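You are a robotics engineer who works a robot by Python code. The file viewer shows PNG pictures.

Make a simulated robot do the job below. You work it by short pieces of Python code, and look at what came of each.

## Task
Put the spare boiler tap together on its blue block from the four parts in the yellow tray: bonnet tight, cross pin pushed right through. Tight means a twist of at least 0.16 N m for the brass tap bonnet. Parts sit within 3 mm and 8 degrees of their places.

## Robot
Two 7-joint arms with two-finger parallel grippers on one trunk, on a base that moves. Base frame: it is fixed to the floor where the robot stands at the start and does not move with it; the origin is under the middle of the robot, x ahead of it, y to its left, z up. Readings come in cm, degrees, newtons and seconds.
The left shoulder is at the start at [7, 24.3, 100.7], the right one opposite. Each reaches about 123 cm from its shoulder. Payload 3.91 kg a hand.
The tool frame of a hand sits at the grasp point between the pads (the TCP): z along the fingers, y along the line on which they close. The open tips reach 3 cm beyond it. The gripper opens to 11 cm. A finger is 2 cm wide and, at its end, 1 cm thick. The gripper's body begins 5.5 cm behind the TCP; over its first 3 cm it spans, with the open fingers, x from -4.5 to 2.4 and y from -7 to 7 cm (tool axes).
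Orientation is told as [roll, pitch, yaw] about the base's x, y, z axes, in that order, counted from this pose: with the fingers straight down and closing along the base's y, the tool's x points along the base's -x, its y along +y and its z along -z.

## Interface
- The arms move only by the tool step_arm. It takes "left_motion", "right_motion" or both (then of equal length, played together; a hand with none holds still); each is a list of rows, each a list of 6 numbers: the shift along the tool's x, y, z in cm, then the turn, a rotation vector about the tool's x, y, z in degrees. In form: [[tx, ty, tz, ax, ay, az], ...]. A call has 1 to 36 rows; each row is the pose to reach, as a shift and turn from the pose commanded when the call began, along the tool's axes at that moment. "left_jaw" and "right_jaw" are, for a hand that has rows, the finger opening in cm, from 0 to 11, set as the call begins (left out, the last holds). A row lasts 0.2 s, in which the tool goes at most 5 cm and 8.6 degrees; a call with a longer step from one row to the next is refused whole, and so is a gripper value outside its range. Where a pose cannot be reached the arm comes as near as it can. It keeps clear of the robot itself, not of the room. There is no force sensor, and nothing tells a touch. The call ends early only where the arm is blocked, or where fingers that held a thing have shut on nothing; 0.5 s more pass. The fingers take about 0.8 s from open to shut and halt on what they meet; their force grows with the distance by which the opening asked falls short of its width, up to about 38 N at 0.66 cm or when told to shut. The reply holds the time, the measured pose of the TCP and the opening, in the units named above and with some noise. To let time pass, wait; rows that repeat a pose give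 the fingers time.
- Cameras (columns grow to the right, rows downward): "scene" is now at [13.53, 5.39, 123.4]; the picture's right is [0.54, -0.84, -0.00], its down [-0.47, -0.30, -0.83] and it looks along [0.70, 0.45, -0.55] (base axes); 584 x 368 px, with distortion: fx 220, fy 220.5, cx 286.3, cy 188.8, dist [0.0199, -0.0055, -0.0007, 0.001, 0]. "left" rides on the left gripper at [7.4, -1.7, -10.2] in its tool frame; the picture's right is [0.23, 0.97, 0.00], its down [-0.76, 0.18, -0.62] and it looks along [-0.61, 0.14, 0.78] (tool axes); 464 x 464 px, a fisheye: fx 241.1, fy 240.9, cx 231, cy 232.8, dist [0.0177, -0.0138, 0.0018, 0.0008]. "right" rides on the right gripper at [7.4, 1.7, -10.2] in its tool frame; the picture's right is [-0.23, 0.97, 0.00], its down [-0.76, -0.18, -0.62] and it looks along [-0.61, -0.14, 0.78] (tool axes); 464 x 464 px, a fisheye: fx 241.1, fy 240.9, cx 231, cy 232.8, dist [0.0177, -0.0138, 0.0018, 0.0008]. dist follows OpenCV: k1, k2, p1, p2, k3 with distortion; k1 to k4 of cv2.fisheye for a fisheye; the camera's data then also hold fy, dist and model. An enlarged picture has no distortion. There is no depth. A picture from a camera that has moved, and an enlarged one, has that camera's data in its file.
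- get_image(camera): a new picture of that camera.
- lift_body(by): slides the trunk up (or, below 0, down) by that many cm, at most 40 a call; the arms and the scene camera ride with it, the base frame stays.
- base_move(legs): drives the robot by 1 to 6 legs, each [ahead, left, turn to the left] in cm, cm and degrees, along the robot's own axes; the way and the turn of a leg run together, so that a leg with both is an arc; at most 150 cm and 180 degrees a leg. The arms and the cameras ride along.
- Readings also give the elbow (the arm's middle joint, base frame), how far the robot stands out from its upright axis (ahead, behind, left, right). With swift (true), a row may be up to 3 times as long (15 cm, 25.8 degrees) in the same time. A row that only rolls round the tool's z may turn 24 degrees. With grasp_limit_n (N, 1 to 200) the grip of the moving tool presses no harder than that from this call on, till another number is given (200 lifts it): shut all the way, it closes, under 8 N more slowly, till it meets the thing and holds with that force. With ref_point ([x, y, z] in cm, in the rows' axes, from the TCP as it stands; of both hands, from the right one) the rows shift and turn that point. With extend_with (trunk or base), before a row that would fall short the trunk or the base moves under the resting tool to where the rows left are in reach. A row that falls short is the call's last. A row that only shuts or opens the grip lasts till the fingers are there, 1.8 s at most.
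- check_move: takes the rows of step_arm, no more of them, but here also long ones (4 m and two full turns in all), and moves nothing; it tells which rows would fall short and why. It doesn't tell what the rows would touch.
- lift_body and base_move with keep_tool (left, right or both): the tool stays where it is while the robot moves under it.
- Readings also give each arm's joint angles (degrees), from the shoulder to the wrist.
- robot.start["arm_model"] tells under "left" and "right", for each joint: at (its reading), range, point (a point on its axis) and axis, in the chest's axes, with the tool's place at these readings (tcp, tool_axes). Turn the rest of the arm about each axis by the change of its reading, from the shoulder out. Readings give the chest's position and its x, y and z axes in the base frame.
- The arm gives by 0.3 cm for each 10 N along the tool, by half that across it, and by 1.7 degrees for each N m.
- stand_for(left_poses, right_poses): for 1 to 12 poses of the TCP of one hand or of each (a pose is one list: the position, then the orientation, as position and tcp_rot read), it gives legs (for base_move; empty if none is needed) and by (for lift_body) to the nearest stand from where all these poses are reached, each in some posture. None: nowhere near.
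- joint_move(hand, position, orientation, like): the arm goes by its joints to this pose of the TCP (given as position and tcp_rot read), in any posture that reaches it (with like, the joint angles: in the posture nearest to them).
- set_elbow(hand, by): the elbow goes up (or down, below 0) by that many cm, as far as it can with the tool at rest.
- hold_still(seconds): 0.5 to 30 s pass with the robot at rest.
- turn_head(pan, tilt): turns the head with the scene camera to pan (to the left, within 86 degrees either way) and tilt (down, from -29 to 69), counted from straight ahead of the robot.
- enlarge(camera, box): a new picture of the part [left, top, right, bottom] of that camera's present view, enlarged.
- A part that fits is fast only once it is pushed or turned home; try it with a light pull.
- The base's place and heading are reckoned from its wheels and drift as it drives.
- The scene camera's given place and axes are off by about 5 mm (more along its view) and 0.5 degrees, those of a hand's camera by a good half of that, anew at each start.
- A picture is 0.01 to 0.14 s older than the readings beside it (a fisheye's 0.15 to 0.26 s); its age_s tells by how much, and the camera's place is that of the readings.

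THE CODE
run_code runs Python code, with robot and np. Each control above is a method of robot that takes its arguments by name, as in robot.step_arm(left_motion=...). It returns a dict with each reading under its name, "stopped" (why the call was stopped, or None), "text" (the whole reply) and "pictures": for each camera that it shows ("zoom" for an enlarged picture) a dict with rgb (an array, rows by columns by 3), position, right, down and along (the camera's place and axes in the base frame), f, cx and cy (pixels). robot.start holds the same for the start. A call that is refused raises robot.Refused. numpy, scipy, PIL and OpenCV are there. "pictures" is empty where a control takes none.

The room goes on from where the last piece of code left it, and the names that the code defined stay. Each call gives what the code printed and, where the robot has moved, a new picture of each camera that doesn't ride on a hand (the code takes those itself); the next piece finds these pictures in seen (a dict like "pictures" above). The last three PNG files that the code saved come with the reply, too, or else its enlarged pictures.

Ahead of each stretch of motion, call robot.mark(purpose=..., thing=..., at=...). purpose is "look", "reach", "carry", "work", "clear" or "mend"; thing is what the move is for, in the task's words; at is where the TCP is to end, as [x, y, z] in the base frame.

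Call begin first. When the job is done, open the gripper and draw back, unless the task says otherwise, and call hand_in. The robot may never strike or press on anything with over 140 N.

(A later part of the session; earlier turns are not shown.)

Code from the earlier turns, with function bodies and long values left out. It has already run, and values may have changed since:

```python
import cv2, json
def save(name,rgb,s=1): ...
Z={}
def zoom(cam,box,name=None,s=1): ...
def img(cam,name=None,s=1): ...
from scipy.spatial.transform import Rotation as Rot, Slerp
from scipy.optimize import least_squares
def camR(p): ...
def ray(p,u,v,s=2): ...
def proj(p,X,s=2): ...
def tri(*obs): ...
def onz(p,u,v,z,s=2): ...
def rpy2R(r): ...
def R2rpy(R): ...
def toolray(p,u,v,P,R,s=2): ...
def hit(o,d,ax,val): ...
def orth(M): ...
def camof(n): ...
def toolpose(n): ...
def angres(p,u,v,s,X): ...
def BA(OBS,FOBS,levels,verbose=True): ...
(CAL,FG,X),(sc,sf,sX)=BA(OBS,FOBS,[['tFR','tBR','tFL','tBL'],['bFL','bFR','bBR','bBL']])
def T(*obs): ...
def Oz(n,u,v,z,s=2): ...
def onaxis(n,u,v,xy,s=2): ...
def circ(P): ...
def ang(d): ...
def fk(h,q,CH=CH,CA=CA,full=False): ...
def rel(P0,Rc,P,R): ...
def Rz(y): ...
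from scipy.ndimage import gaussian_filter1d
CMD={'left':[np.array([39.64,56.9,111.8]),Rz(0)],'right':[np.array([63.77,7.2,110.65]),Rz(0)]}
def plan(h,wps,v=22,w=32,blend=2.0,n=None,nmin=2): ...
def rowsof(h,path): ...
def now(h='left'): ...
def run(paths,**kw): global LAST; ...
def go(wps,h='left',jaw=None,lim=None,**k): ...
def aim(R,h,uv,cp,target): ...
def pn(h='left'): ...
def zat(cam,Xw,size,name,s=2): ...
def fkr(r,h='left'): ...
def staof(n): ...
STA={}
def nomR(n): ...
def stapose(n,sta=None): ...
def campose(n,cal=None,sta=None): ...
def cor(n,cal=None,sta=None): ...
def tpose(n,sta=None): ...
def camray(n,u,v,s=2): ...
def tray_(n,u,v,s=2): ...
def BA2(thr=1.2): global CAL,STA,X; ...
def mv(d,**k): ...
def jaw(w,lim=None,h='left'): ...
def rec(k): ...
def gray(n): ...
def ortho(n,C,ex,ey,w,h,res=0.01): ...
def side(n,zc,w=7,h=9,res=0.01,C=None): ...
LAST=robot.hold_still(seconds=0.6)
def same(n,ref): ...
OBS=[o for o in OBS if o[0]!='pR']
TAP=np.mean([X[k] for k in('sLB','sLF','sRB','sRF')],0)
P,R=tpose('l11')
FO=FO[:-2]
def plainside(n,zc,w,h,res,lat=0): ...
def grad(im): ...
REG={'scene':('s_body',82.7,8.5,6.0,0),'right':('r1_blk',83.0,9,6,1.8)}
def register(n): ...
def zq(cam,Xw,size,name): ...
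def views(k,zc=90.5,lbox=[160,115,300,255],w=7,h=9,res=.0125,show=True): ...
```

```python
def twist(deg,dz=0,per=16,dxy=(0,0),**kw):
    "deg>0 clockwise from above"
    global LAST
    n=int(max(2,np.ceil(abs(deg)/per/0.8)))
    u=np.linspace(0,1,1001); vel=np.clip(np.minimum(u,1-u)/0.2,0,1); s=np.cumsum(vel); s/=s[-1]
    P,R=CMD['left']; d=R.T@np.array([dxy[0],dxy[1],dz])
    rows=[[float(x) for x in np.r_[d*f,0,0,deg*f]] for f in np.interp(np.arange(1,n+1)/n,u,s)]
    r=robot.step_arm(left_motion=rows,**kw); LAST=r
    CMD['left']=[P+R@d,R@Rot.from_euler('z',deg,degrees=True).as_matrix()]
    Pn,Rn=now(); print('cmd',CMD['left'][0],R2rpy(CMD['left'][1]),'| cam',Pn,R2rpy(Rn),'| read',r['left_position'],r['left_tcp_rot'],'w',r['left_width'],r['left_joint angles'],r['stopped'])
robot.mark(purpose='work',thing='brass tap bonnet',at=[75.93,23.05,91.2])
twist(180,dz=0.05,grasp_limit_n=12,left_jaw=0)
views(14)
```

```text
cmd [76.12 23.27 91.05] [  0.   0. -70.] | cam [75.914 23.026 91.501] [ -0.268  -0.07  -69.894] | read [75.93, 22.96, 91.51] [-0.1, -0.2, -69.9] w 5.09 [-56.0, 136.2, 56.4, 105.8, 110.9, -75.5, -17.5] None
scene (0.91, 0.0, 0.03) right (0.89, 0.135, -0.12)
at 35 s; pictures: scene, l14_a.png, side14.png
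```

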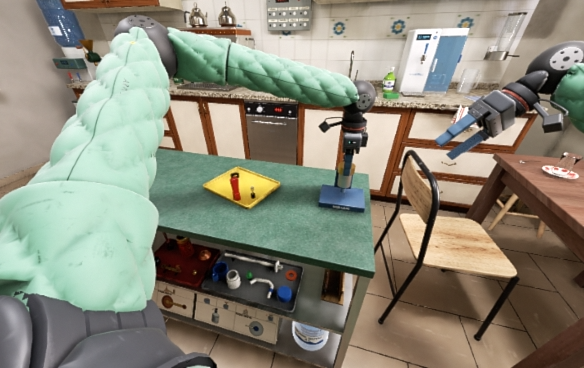

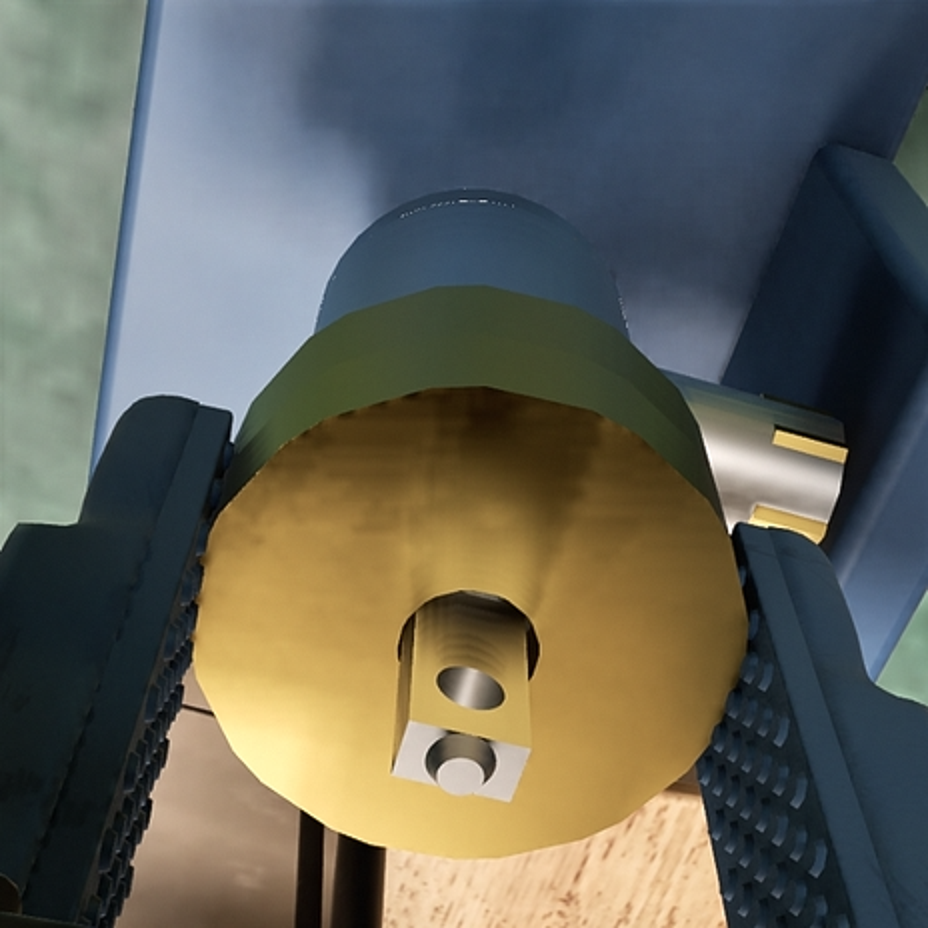

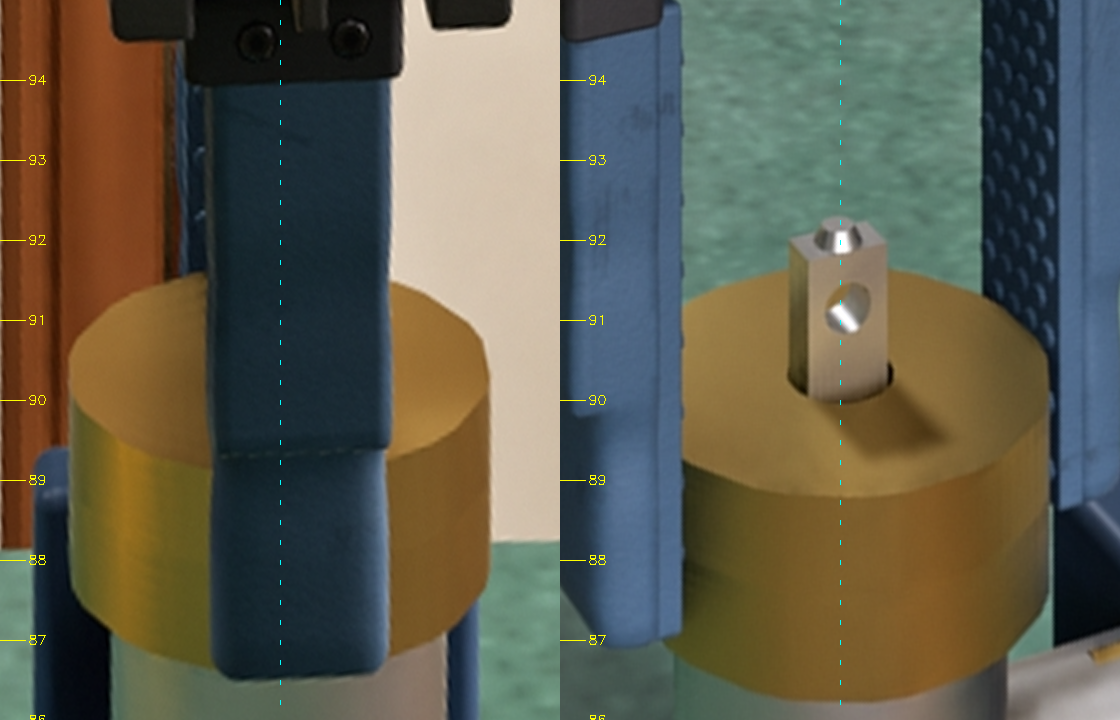

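```python
print([l for l in LAST['text'].split('\n') if 'allow' in l])
twist(145,dz=0.08)
views(15)
```

```text
["left joints allow a turn about the tool's z of: [150.0, -190.0]"]
cmd [76.12 23.27 91.13] [  0.   0. 145.] | cam [75.971 23.086 91.385] [ -0.097   0.014 144.755] | read [75.97, 23.0, 91.39] [-0.1, -0.2, 144.9] w 5.09 [-58.3, 135.3, 59.6, 105.9, 109.2, -77.7, -162.1] None
scene (0.91, 0.015, 0.03) right (0.89, 0.105, -0.135)
at 38 s; pictures: scene, l15_a.png, side15.png
```

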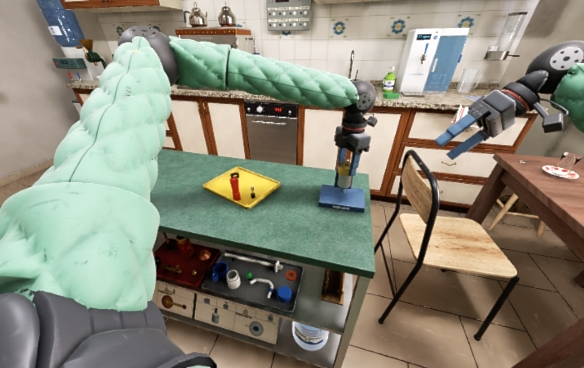

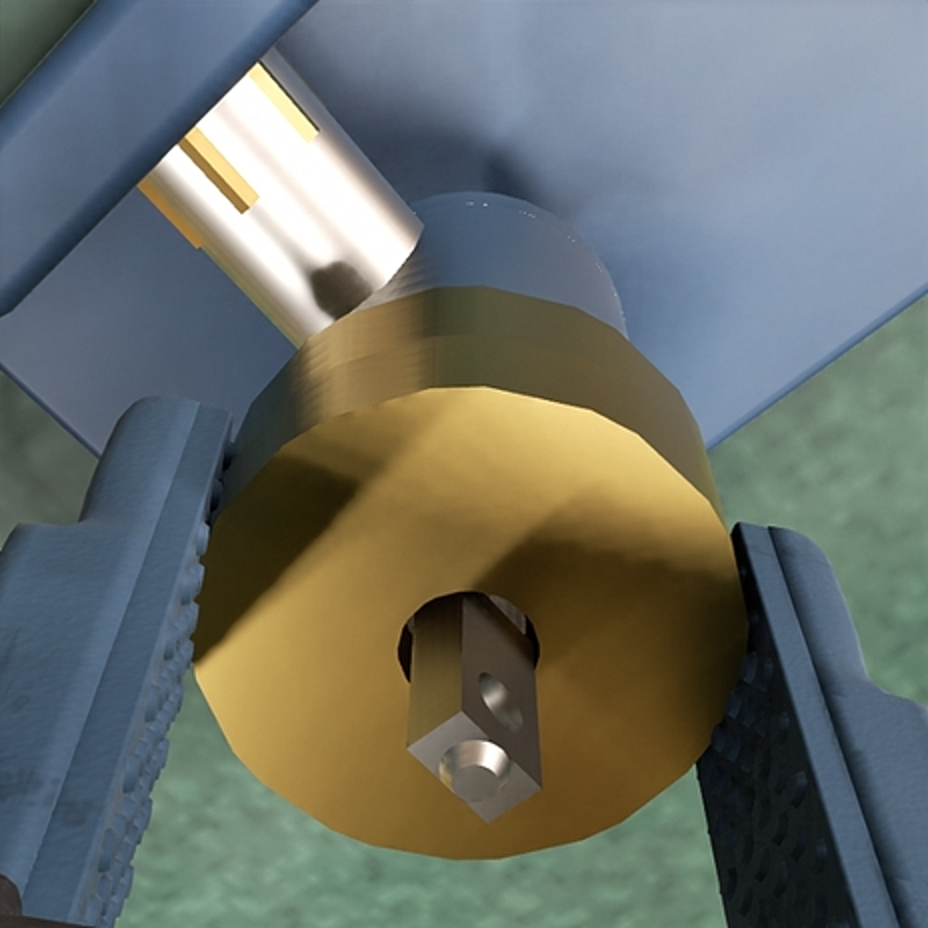

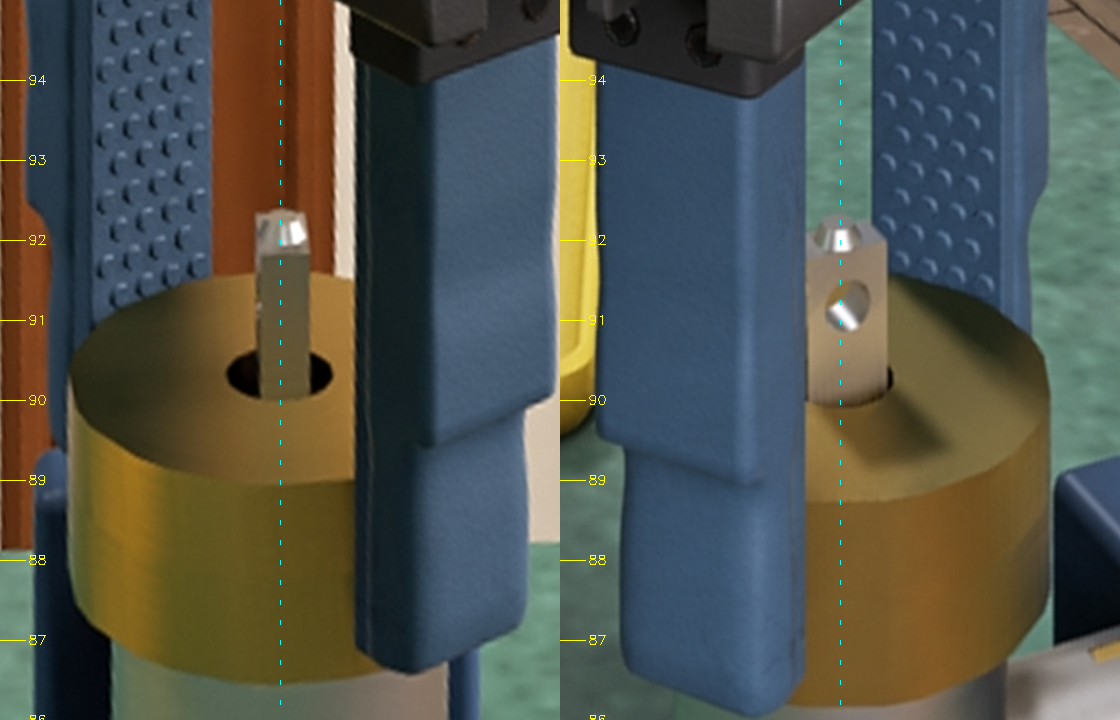

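```python
print([l for l in LAST['text'].split('\n') if 'allow' in l])
jaw(6.6)
twist(-330,per=23)
jaw(0,lim=12)
views(16,show=False)
twist(165,dz=-0.1)
views(17)
save('l16.png',Z['l16_a']['rgb'],2)
```

```text
["left joints allow a turn about the tool's z of: [10.0, -340.0]"]
left cmd [76.12 23.27 91.13] [  0.   0. 145.] | cam [76.047 23.24  91.408] [  0.06    0.033 144.763] | read [75.92, 23.1, 91.39] [0.1, 0.0, 144.6] w 6.58 q [-58.4, 135.2, 59.6, 105.8, 109.2, -77.7, -162.2]
cmd [76.12 23.27 91.13] [  0.   0. 115.] | cam [76.013 23.104 91.309] [ -0.258   0.262 115.024] | read [75.96, 23.05, 91.21] [0.0, 0.2, 114.8] w 6.58 [-46.1, 142.8, 41.4, 106.0, 119.6, -65.7, 162.5] None
left cmd [76.12 23.27 91.13] [  0.   0. 115.] | cam [75.997 23.07  91.344] [ -0.183   0.318 115.008] | read [75.94, 23.02, 91.25] [0.1, 0.2, 114.8] w 5.11 q [-46.0, 142.9, 41.4, 105.9, 119.7, -65.6, 162.5]
scene (0.9, 0.0, 0.03) right (0.89, 0.135, -0.12) 
cmd [76.12 23.27 91.03] [  0.   0. -50.] | cam [75.98  22.903 91.237] [ -0.157   0.217 -50.248] | read [75.95, 23.02, 91.16] [-0.1, 0.1, -50.2] w 5.11 [-57.1, 135.8, 57.8, 105.9, 110.0, -76.5, 2.6] None
scene (0.91, 0.015, 0.015) right (0.89, 0.09, -0.18)
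at 47 s; pictures: scene, l17_a.png, side17.png, l16.png
```

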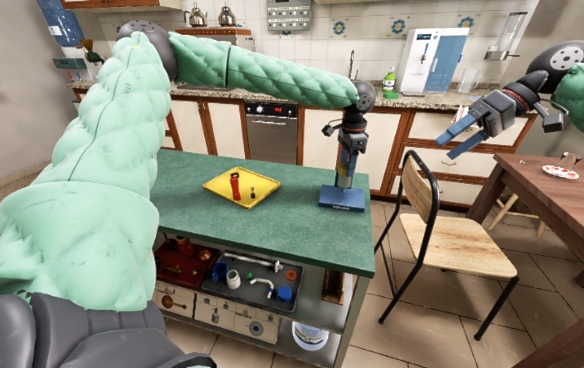

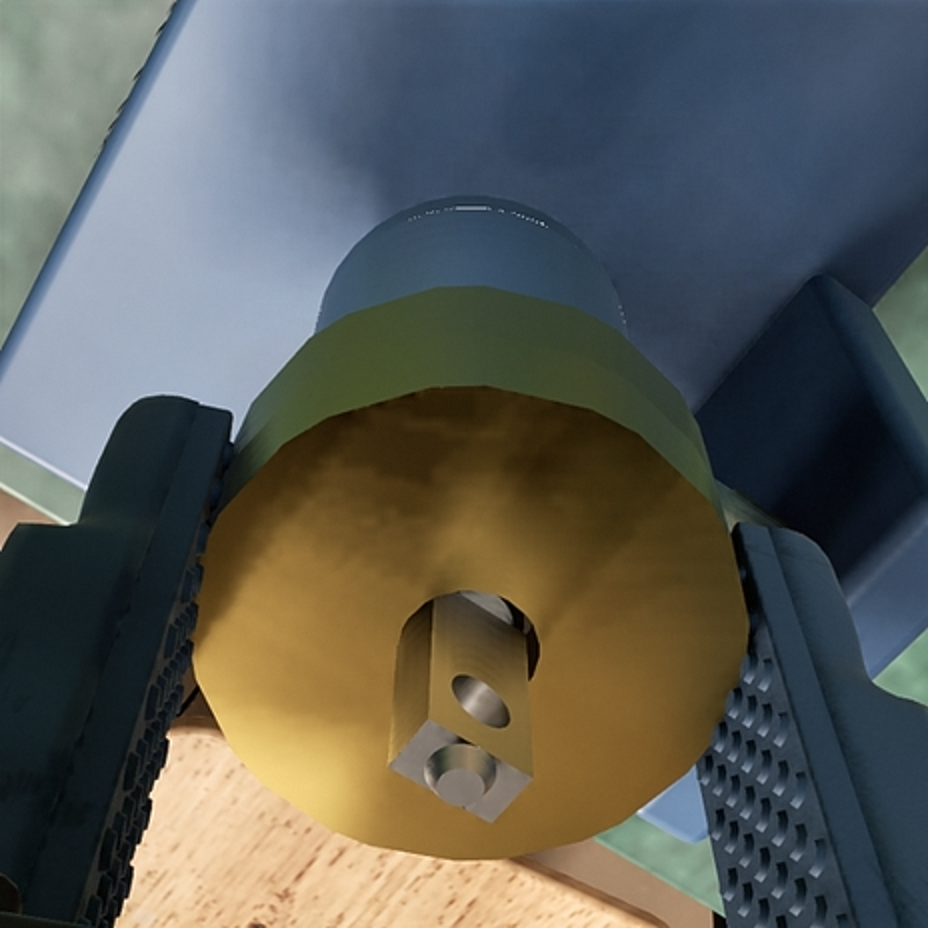

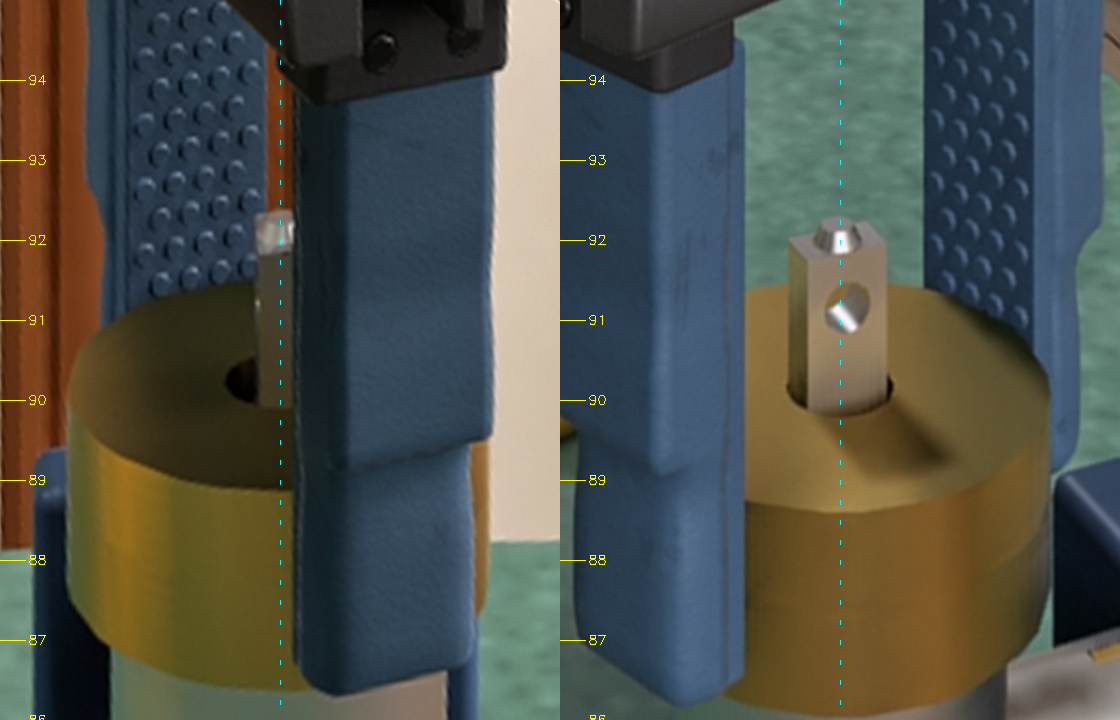

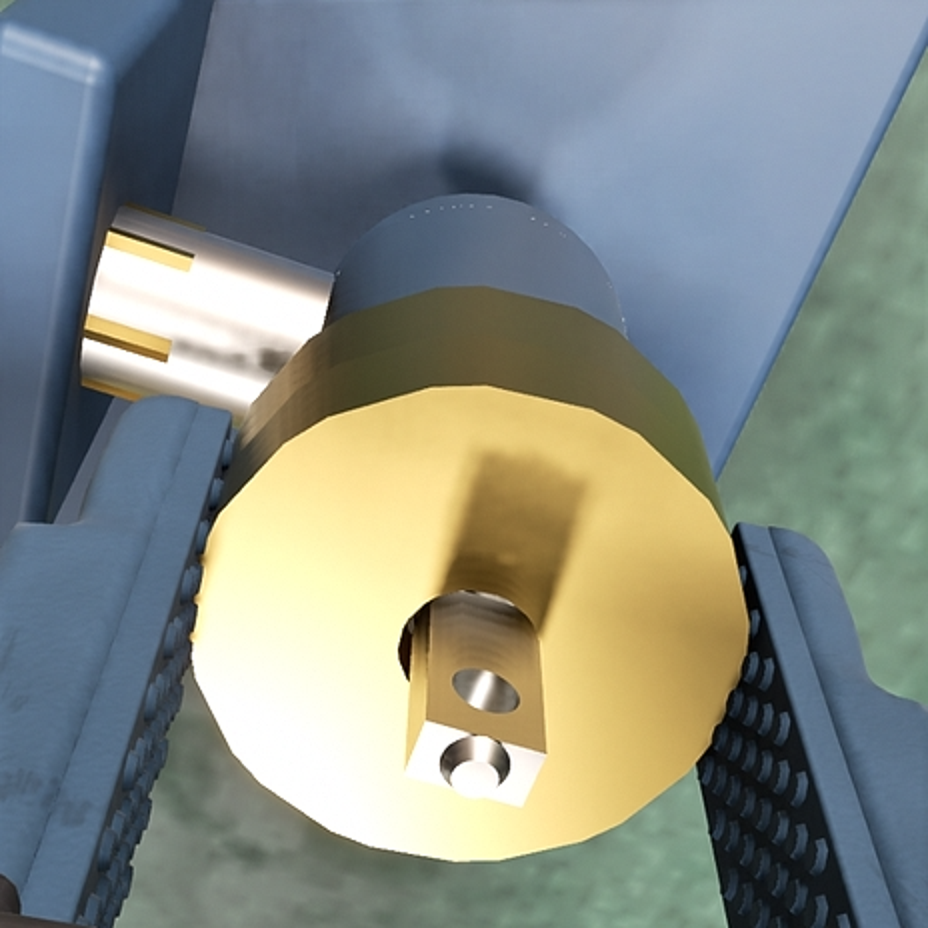

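```python
twist(165,dz=-0.1)
views(18)
```

```text
cmd [76.12 23.27 90.93] [  0.   0. 145.] | cam [75.931 23.034 91.259] [ -0.072  -0.088 144.992] | read [76.03, 22.97, 91.18] [0.0, -0.2, 144.8] w 5.11 [-58.3, 135.4, 59.4, 105.9, 109.2, -77.5, -161.9] None
scene (0.91, 0.015, 0.015) right (0.9, 0.075, -0.18)
at 50 s; pictures: scene, l18_a.png, side18.png
```

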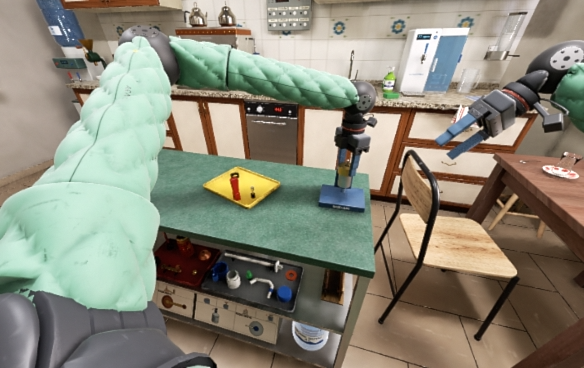

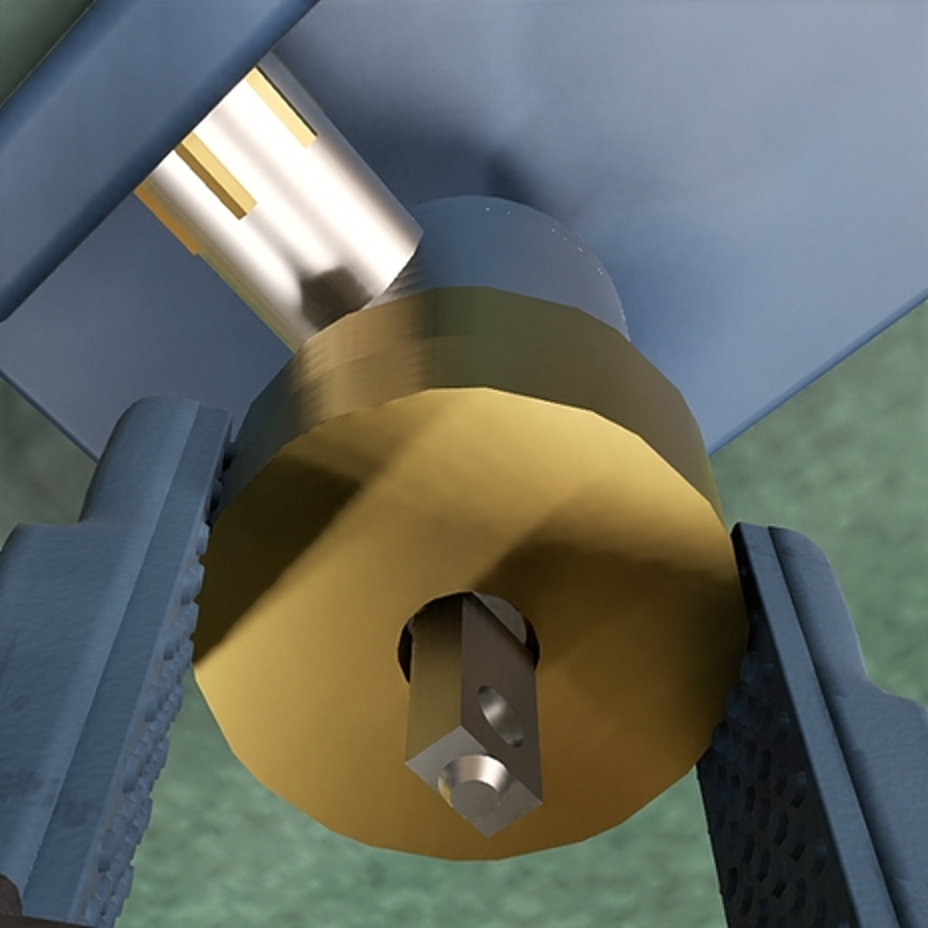

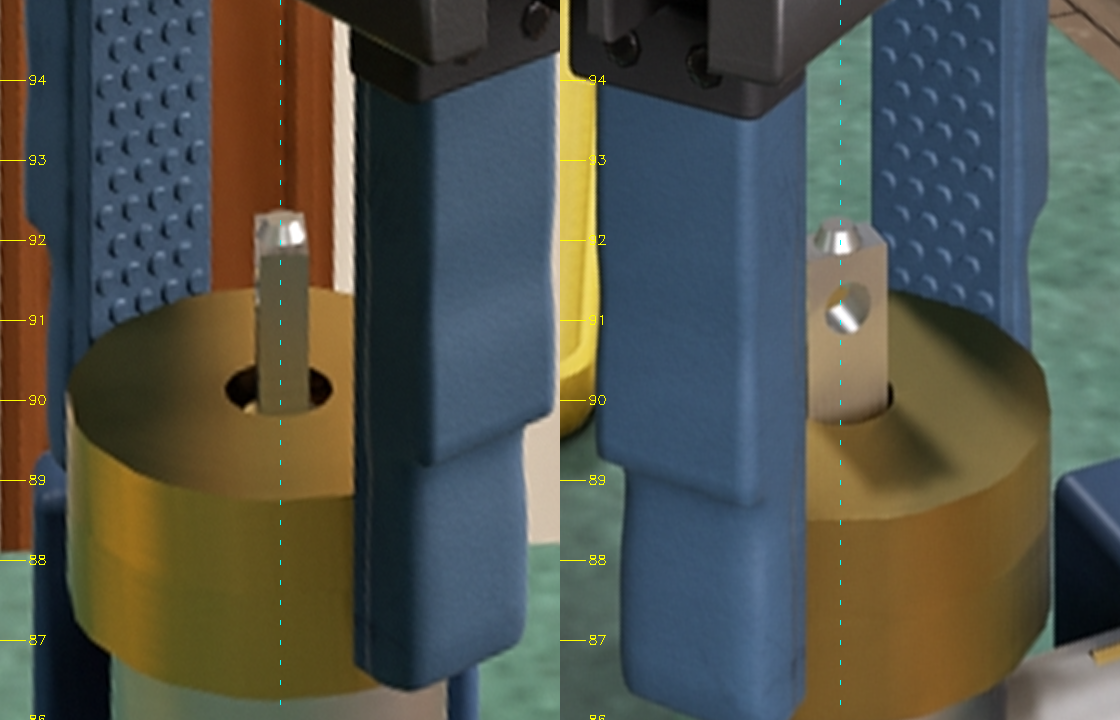

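```python
def phase(n,z=1.15):
    P,R=tpose(n); im=cv2.GaussianBlur(np.asarray(Z[n]['rgb']).astype(np.float32),(0,0),0.7)
    th=np.radians(np.r_[np.arange(-55,55,.5),np.arange(125,235,.5)]); rr=np.arange(2.4,2.85,.004)
    Pt=np.stack([np.cos(th)[:,None]*rr,np.sin(th)[:,None]*rr,np.full((len(th),len(rr)),z)],-1)
    uv=proj(cor(n),Pt.reshape(-1,3)@R.T+P,1).reshape(len(th),len(rr),2).astype(np.float32)
    pol=cv2.remap(im,uv[...,0],uv[...,1],cv2.INTER_CUBIC)
    g=np.linalg.norm(gaussian_filter1d(pol,3,axis=1,order=1),axis=2); e=rr[g.argmax(1)]
    A=np.c_[np.ones_like(th),np.cos(th),np.sin(th),np.cos(2*th),np.sin(2*th),np.cos(12*th),np.sin(12*th)]
    x=least_squares(lambda x:A@x-e,np.r_[2.6,np.zeros(6)],loss='cauchy',f_scale=.01).x
    return dict(r=round(x[0],3),c=x[1:3].round(3),amp=round(np.hypot(*x[5:]),4),ph=round(np.degrees(np.arctan2(x[6],x[5]))/12%30,2))
for k in range(12,19): print(k,phase('l%d_a'%k))
```

```text
12 {'r': np.float64(2.639), 'c': array([-0.099, -0.001]), 'amp': np.float64(0.0176), 'ph': np.float64(15.32)}
13 {'r': np.float64(2.635), 'c': array([-0.042, -0.004]), 'amp': np.float64(0.0182), 'ph': np.float64(15.01)}
14 {'r': np.float64(2.637), 'c': array([-0.044,  0.004]), 'amp': np.float64(0.0188), 'ph': np.float64(14.9)}
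15 {'r': np.float64(2.638), 'c': array([-0.051,  0.003]), 'amp': np.float64(0.0174), 'ph': np.float64(15.01)}
16 {'r': np.float64(2.647), 'c': array([-0.055,  0.003]), 'amp': np.float64(0.0179), 'ph': np.float64(15.09)}
17 {'r': np.float64(2.648), 'c': array([-0.051,  0.006]), 'amp': np.float64(0.0188), 'ph': np.float64(15.0)}
18 {'r': np.float64(2.641), 'c': array([-0.061,  0.006]), 'amp': np.float64(0.018), 'ph': np.float64(15.12)}
at 50 s; pictures: none, as the robot has not moved
```

```python
K=19
def stroke(segs):
    global K
    for d in segs:
        twist(d,dz=-0.2*d/360,per=15)
        views(K,show=False); ph=phase('l%d_a'%K); print(K,ph); K+=1
        if abs(ph['ph']-15)>1.2 or LAST['stopped'] or register('r%d_reg'%(K-1))[0]<0.85: break
    k=K-1
    save('l%d_a.png'%k,Z['l%d_a'%k]['rgb'],2)
    save('side%d.png'%k,np.hstack([side('s%d_a'%k,90.5,7,9,.0125),side('r%d_a'%k,90.5,7,9,.0125)]))
jaw(6.6)
twist(-330,per=23)
jaw(0,lim=12)
stroke([110,110,110])
```

```text
left cmd [76.12 23.27 90.93] [  0.   0. 145.] | cam [75.828 23.113 91.081] [ -0.036  -0.094 144.962] | read [75.94, 22.85, 91.02] [0.1, -0.2, 144.8] w 6.63 q [-58.3, 135.3, 59.4, 105.9, 109.2, -77.5, -161.9]
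cmd [76.12 23.27 90.93] [  0.   0. 115.] | cam [76.005 23.138 91.146] [  0.143   0.139 114.969] | read [76.01, 22.99, 91.1] [0.3, -0.1, 114.9] w 6.63 [-46.3, 143.0, 41.3, 105.8, 119.8, -65.6, 162.4] None
left cmd [76.12 23.27 90.93] [  0.   0. 115.] | cam [75.925 23.135 91.216] [  0.119   0.137 114.908] | read [75.94, 23.13, 91.02] [0.3, -0.1, 114.9] w 5.11 q [-46.2, 143.0, 41.2, 105.8, 119.8, -65.5, 162.3]
cmd [76.12  23.27  90.869] [0. 0. 5.] | cam [76.015 23.051 91.085] [0.047 0.048 5.014] | read [76.01, 23.17, 91.01] [0.2, -0.1, 4.9] w 5.11 [-55.2, 136.8, 55.0, 106.0, 111.1, -74.7, 57.3] None
scene (0.91, 0.015, 0.015) right (0.9, 0.12, -0.135) 
19 {'r': np.float64(2.651), 'c': array([-0.042,  0.014]), 'amp': np.float64(0.0183), 'ph': np.float64(14.86)}
cmd [76.12  23.27  90.808] [   0.    0. -105.] | cam [75.991 22.89  91.034] [  -0.033   -0.271 -104.834] | read [76.09, 22.99, 90.91] [0.0, -0.5, -104.9] w 5.11 [-55.9, 136.3, 55.7, 106.0, 110.9, -74.8, -52.6] None
scene (0.89, 0.0, 0.03) right (0.9, 0.09, -0.165) 
20 {'r': np.float64(2.649), 'c': array([-0.05 ,  0.014]), 'amp': np.float64(0.0189), 'ph': np.float64(14.91)}
cmd [76.12  23.27  90.747] [  0.   0. 145.] | cam [75.812 23.034 90.928] [ -0.06   -0.155 144.952] | read [76.08, 22.93, 90.96] [0.0, -0.2, 144.9] w 5.11 [-58.2, 135.5, 58.9, 106.0, 109.2, -77.1, -161.9] None
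scene (0.92, 0.015, 0.015) right (0.89, 0.09, -0.165) 
21 {'r': np.float64(2.646), 'c': array([-0.06 ,  0.011]), 'amp': np.float64(0.018), 'ph': np.float64(15.06)}
at 63 s; pictures: scene, l21_a.png, side21.png
```

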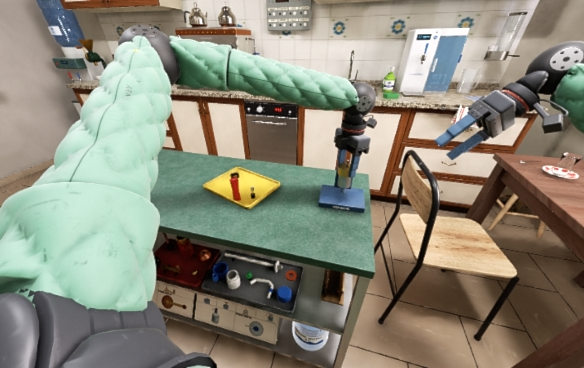

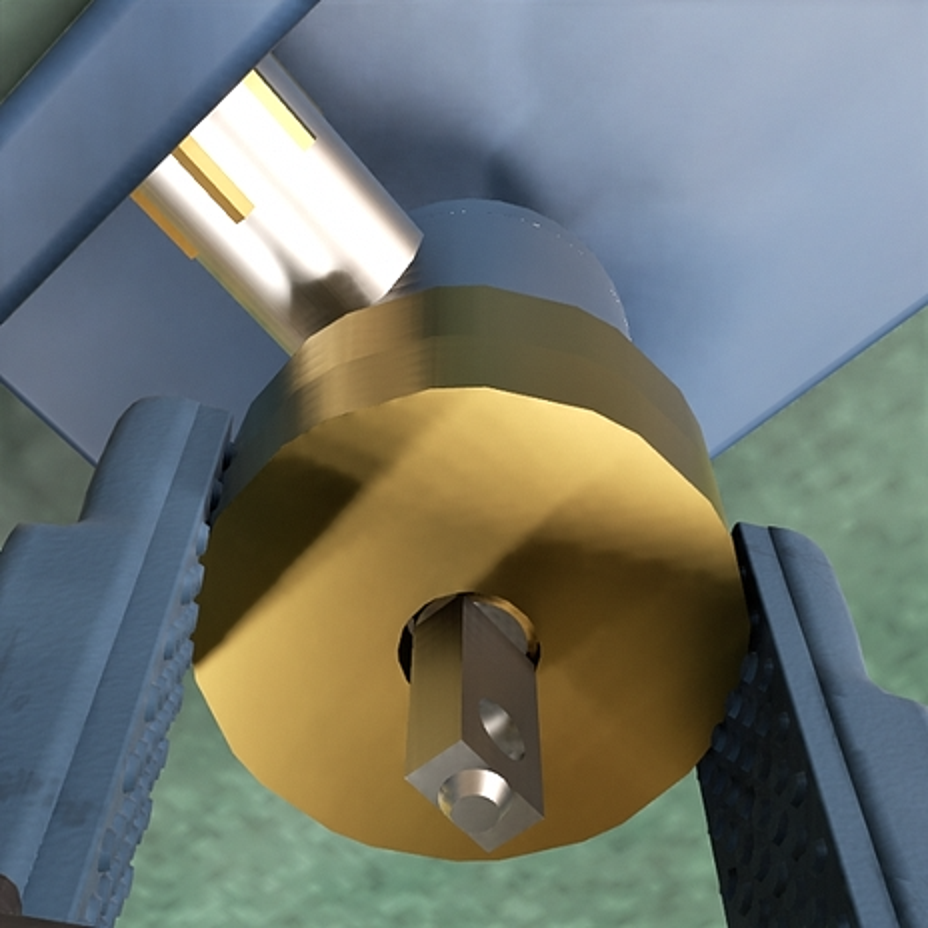

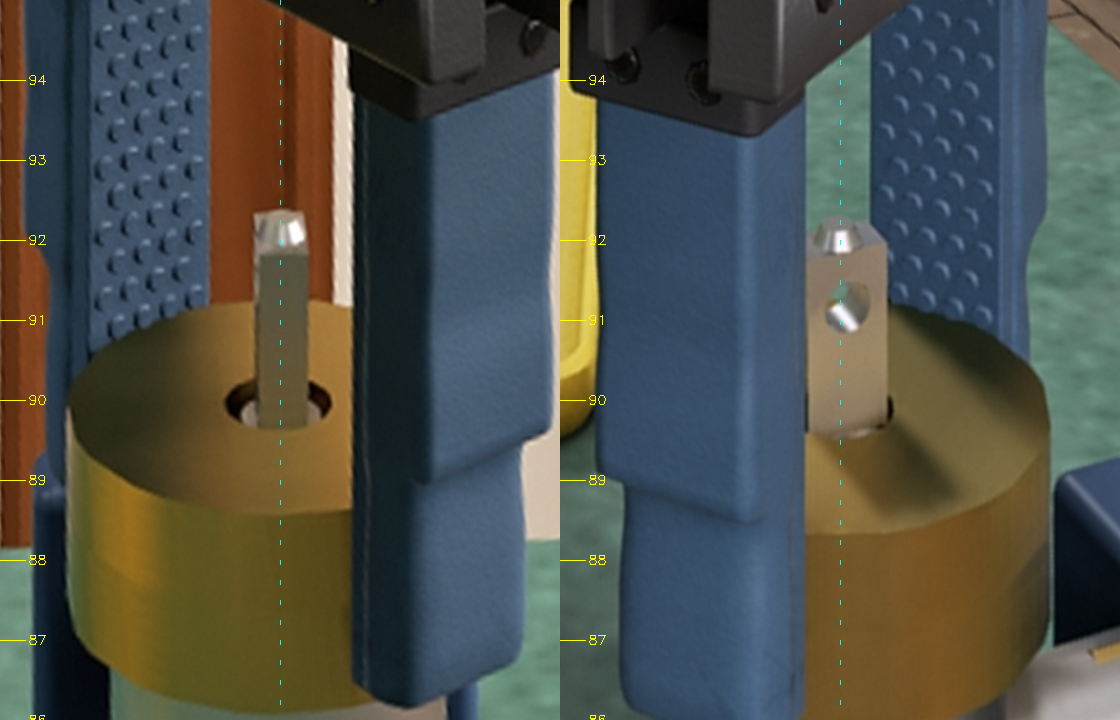

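```python
jaw(6.6)
twist(-330,per=23)
jaw(0,lim=12)
stroke([110,80,70,70])
```

```text
left cmd [76.12  23.27  90.747] [  0.   0. 145.] | cam [75.912 23.27  91.03 ] [ -0.083  -0.176 144.941] | read [76.11, 22.98, 90.99] [0.1, -0.3, 144.9] w 6.61 q [-58.2, 135.5, 58.9, 105.9, 109.2, -77.2, -162.0]
cmd [76.12  23.27  90.747] [  0.   0. 115.] | cam [75.831 23.201 90.974] [ -0.016   0.195 115.095] | read [76.03, 22.96, 90.94] [-0.1, -0.1, 115.0] w 6.61 [-46.3, 142.8, 41.3, 106.0, 119.5, -65.4, 162.6] None
left cmd [76.12  23.27  90.747] [  0.   0. 115.] | cam [75.855 23.197 91.016] [ -0.092   0.239 115.12 ] | read [76.06, 22.97, 90.97] [-0.2, 0.0, 115.0] w 5.09 q [-46.2, 142.9, 41.2, 106.1, 119.5, -65.4, 162.7]
cmd [76.12  23.27  90.686] [0. 0. 5.] | cam [76.074 23.086 90.869] [-0.16   0.124  5.749] | read [76.05, 23.08, 90.79] [0.0, 0.0, 5.7] w 5.27 [-55.2, 136.8, 54.7, 106.0, 111.3, -74.4, 57.8] None
scene (0.74, 0.015, 0.045) right (0.85, 0.06, -0.105) 
22 {'r': np.float64(2.654), 'c': array([-0.  ,  0.01]), 'amp': np.float64(0.0188), 'ph': np.float64(1.66)}
at 72 s; pictures: scene, l22_a.png, side22.png
```

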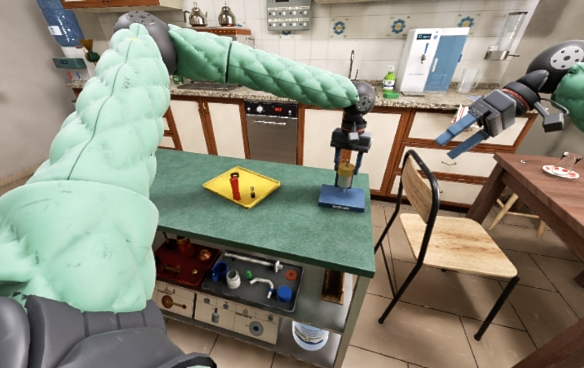

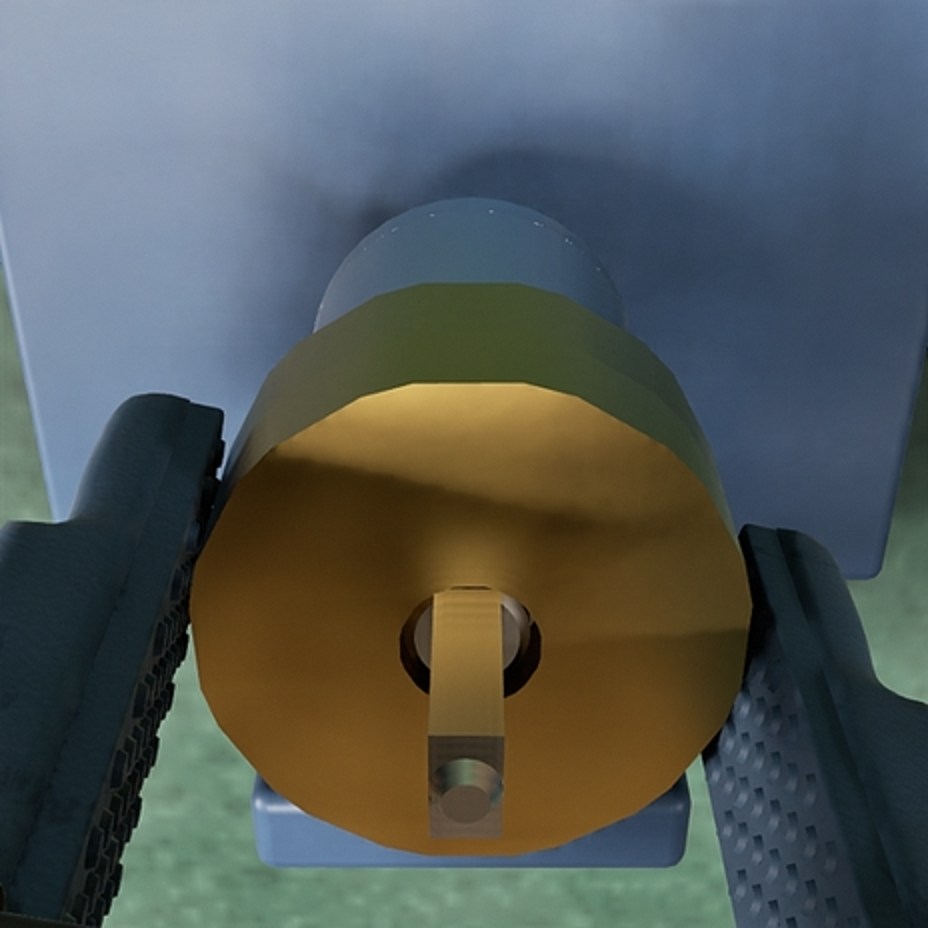

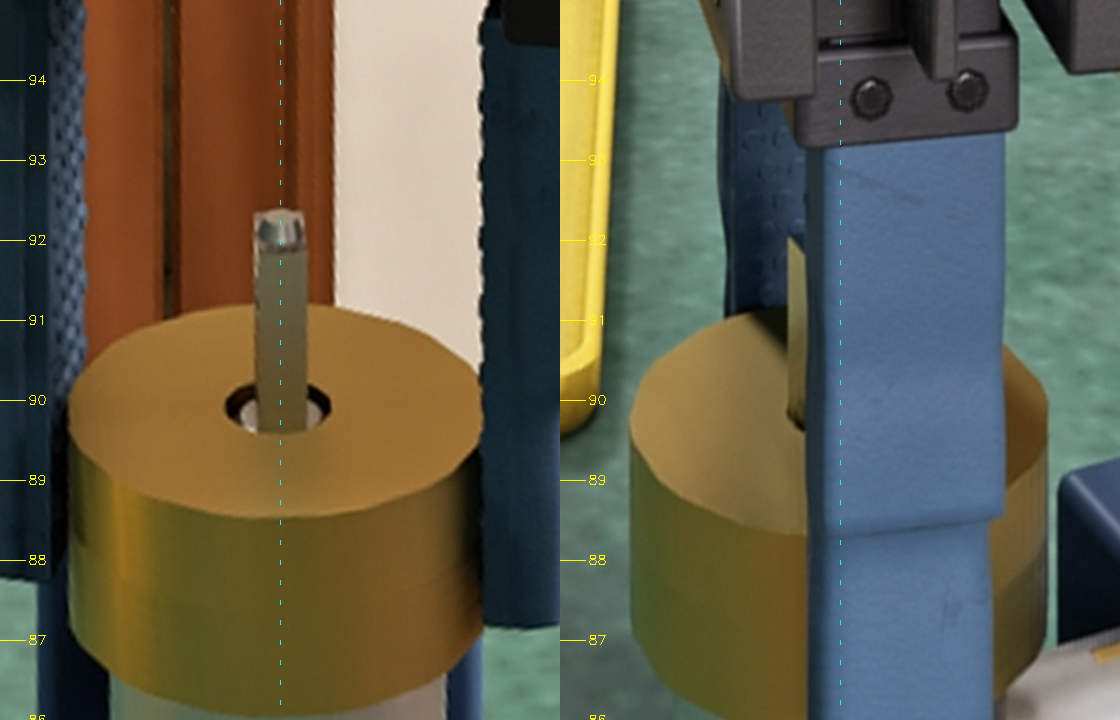

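```python
robot.mark(purpose='clear',thing='brass tap bonnet',at=[75.95,23.05,90.9])
jaw(6.6)
views(23,show=False); print(phase('l23_a'))
HC=(X['hc2']+X['hb3'])/2; print(HC,ang(X['hc2']-X['hc1']),ang(X['hc3']-X['hc1']))
robot.mark(purpose='reach',thing='red tap handle',at=[56.53,54.62,84.0])
c=CMD['left'][0]; b=np.array([HC[0],HC[1],0])+[0.1,0.2,-0.17]
go([(c+[0,0,8.5],None),(b+[0,0,97],Rz(-20)),(b+[0,0,89.6],None)],v=22,blend=1.8)
rec(24)
zoom('left',[175,105,295,225],'l24_a',2)
zat('scene',[HC[0],HC[1],82],62,'s24_a')
zoom('right',[165,125,275,235],'r24_blk',2)
```

```text
left cmd [76.12  23.27  90.686] [0. 0. 5.] | cam [76.059 23.007 90.965] [-0.275  0.21   5.298] | read [76.07, 23.12, 90.82] [-0.1, 0.2, 5.2] w 6.56 q [-55.2, 136.8, 54.8, 105.9, 111.4, -74.5, 57.3]
scene (0.75, 0.015, 0.045) right (0.83, 0.075, -0.105) 
{'r': np.float64(2.645), 'c': array([ 0.044, -0.03 ]), 'amp': np.float64(0.0186), 'ph': np.float64(1.16)}
[56.536 54.632 76.416] -19.68 71.18
left cmd [56.636 54.832 89.43 ] [  0.   0. -20.] | cam [56.672 54.668 89.69 ] [ -0.428   0.133 -19.937] | read [56.64, 54.57, 89.52] [-0.2, 0.0, -19.9] w 6.56 q [-37.9, 92.5, 46.7, 120.8, 96.1, -96.2, 12.9]
at 76 s; pictures: scene, l24_a.png, s24_a.png, r24_blk.png
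```

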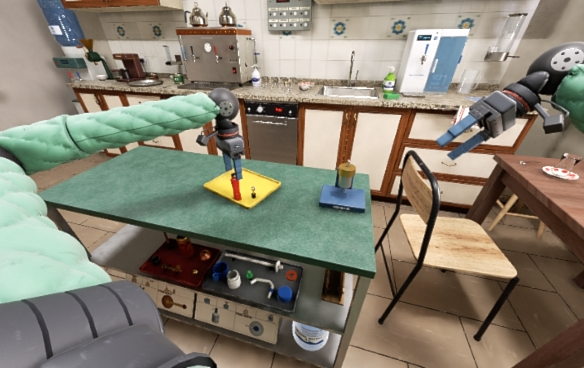

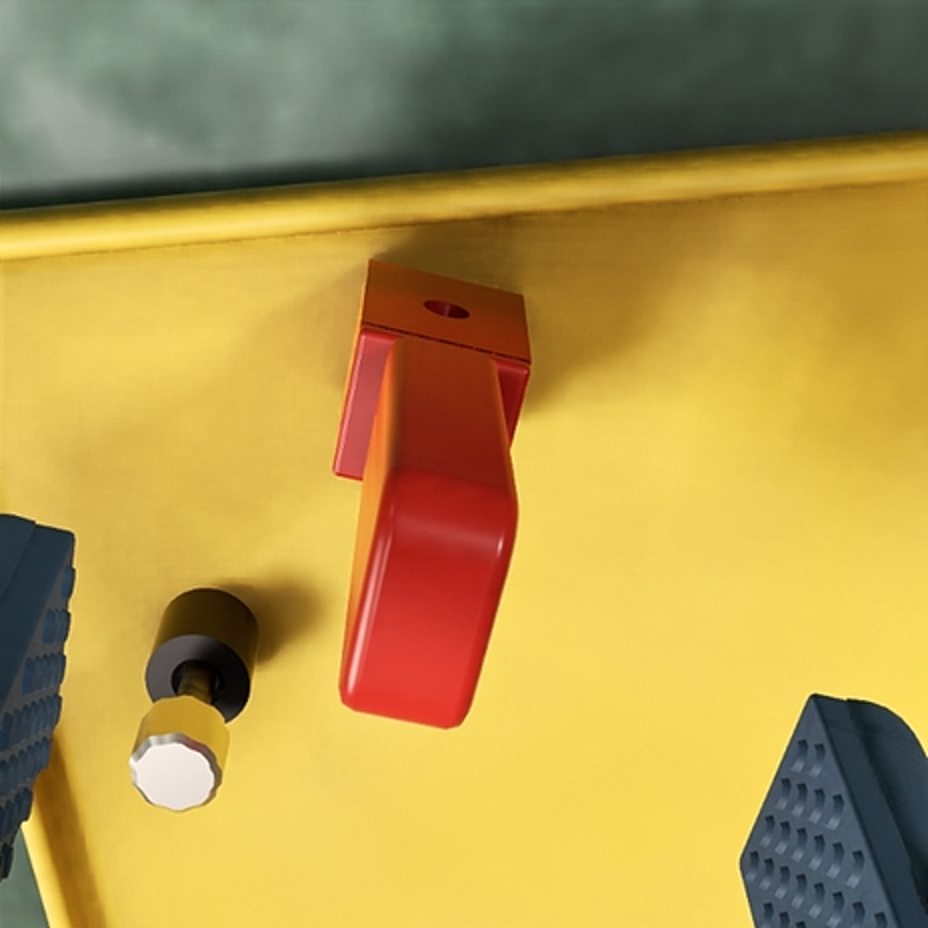

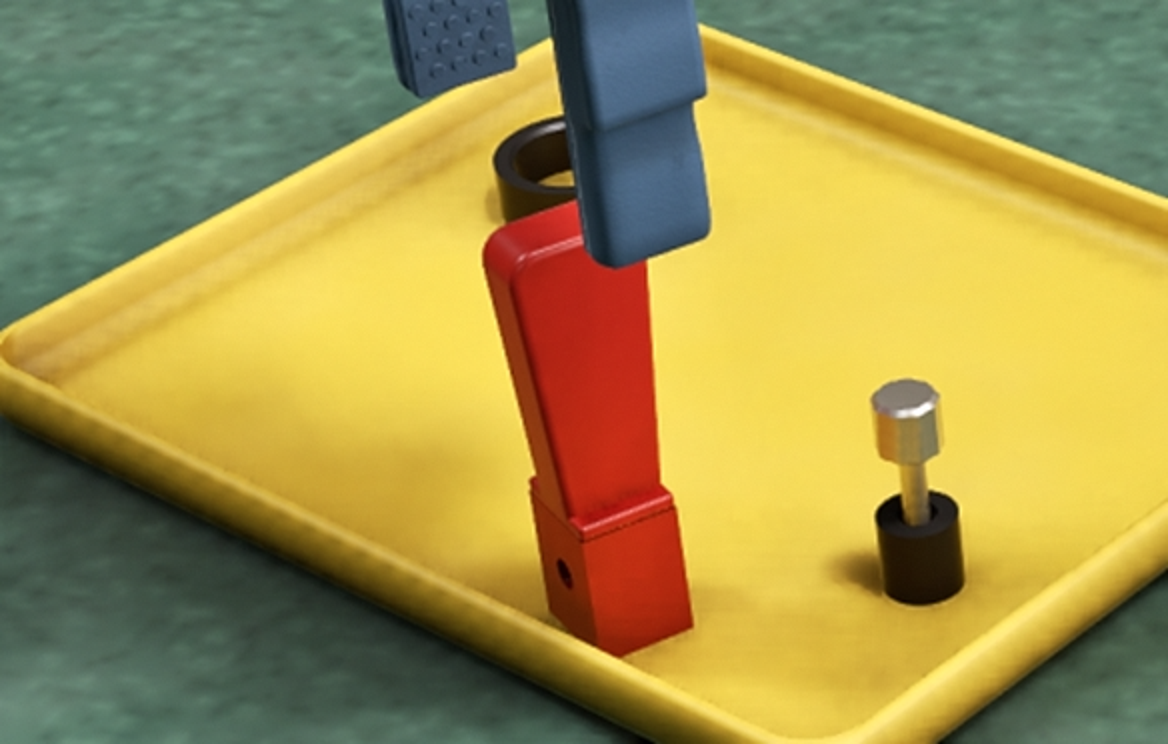

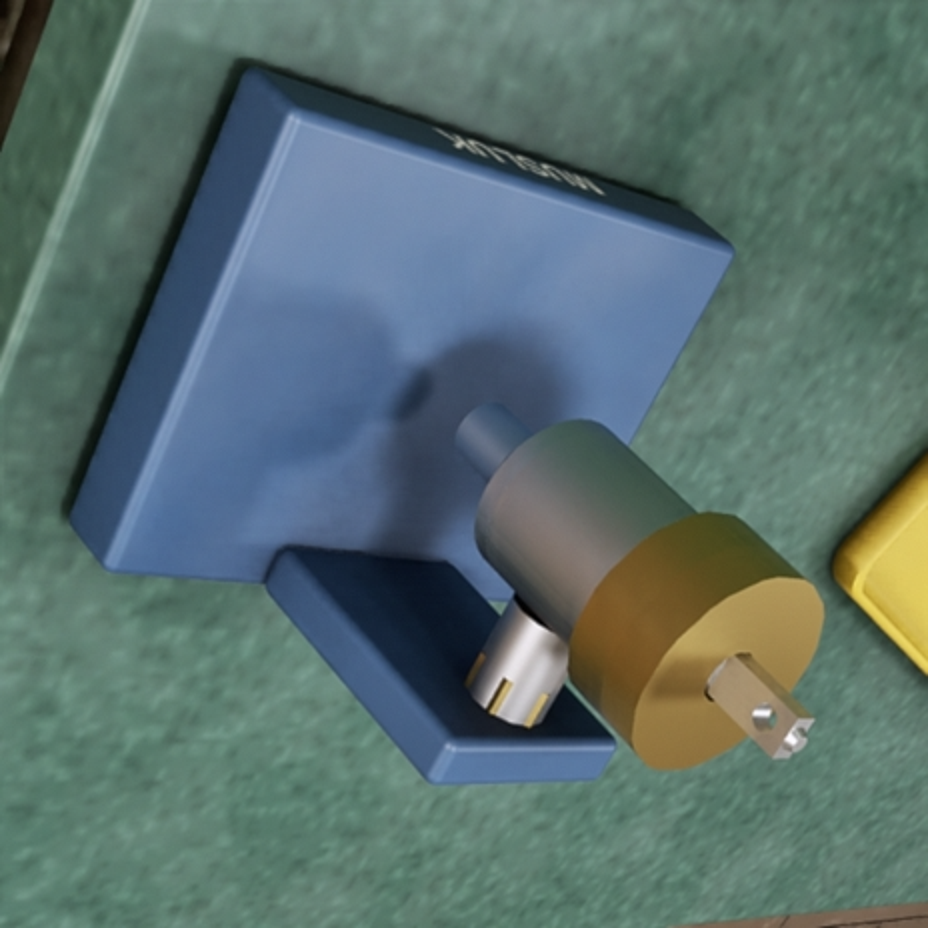

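```python
register('r24_blk')
for k,u,v in[('bFR',293,110),('bFL',735,251),('bBR',110,569)]: print(k,Oz('r24_blk',u,v,X[k][2])-X[k])
print(ang(Oz('r24_blk',735,251,78.48)-Oz('r24_blk',293,110,78.48)),ang(Oz('r1_blk',807,269,78.48)-Oz('r1_blk',322,127,78.48)))
print(ang(Oz('r24_blk',110,569,78.48)-Oz('r24_blk',293,110,78.48)),ang(Oz('r1_blk',126,627,78.48)-Oz('r1_blk',322,127,78.48)))
tp=[Oz('l22_a',u,v,92.08) for u,v in[(428,736),(504,736),(501,837),(430,837)]];print('stem',ang(tp[1]-tp[0]),ang(tp[2]+tp[3]-tp[0]-tp[1]))
OBS+=[('hc1','l24_a',362,322),('hc3','l24_a',530,362),('hb3','l24_a',524,295),('hb1','l24_a',370,258),('hb1','l_handle',456,247),('hhole','l24_a',446,309),('pin','l24_a',175,775),
('hc1','s24_a',585,541),('hc2','s24_a',693,627),('hhole','s24_a',564,573),('pin','s24_a',906,396)]
FO+=[('l24',(.98,3.34,3.01),'s24_a',421,98),('l24',(-.98,3.34,3.01),'s24_a',516,68),('l24',(.98,-3.34,3.01),'l24_a',76,532),('l24',(.98,3.34,3.01),'l24_a',812,693),('l24',(-.98,3.34,3.01),'l24_a',738,864)]
import time;t0=time.time();BA2();print(time.time()-t0)
TAP=np.mean([X[k] for k in('sLB','sLF','sRB','sRF')],0)
P,R=tpose('l24');print(P,R2rpy(R),TAP)
for k in('hc1','hc2','hc3','hb1','hb3','hhole'): print(k,X[k],R.T@(X[k]-P))
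print(R.T@((X['hc2']+X['hb3'])/2-P),ang(X['hc3']-X['hc1']),ang(X['hb3']-X['hb1']),X['pin'])
```

```text
bFR [-0.11   0.036  0.   ]
bFL [0.099 0.126 0.   ]
bBR [-0.078  0.04   0.   ]
108.79 109.72
19.69 20.02
stem 109.11 18.6
('tFR', 'r1') [1.043 1.453]
('pin', 'l24_a') [-0.701  1.615]
r0 (-0.98, 5.56, 3.01) r_f2 [ 0.303 -1.401]
l24 (-0.98, 3.34, 3.01) s24_a [ 0.574 -1.402]
cost 43.785769902261016 298
2.6416420936584473
[56.666 54.675 89.675] [ -0.345   0.07  -19.905] [75.943 23.042 88.724]
hc1 [55.322 53.9   79.234] [ 0.987 -1.123 10.449]
hc2 [57.1   53.285 76.412] [-0.897 -1.08  13.268]
hc3 [56.035 55.933 79.218] [ 1.009  1.031 10.452]
hb1 [55.327 53.895 76.347] [ 0.978 -1.109 13.336]
hb3 [56.024 55.947 76.418] [ 1.021  1.057 13.251]
hhole [55.639 54.915 77.927] [ 1.033 -0.053 11.749]
[ 0.062 -0.011 13.26 ] 70.67 71.24 [60.618 50.579 80.669]
at 76 s; pictures: none, as the robot has not moved
```

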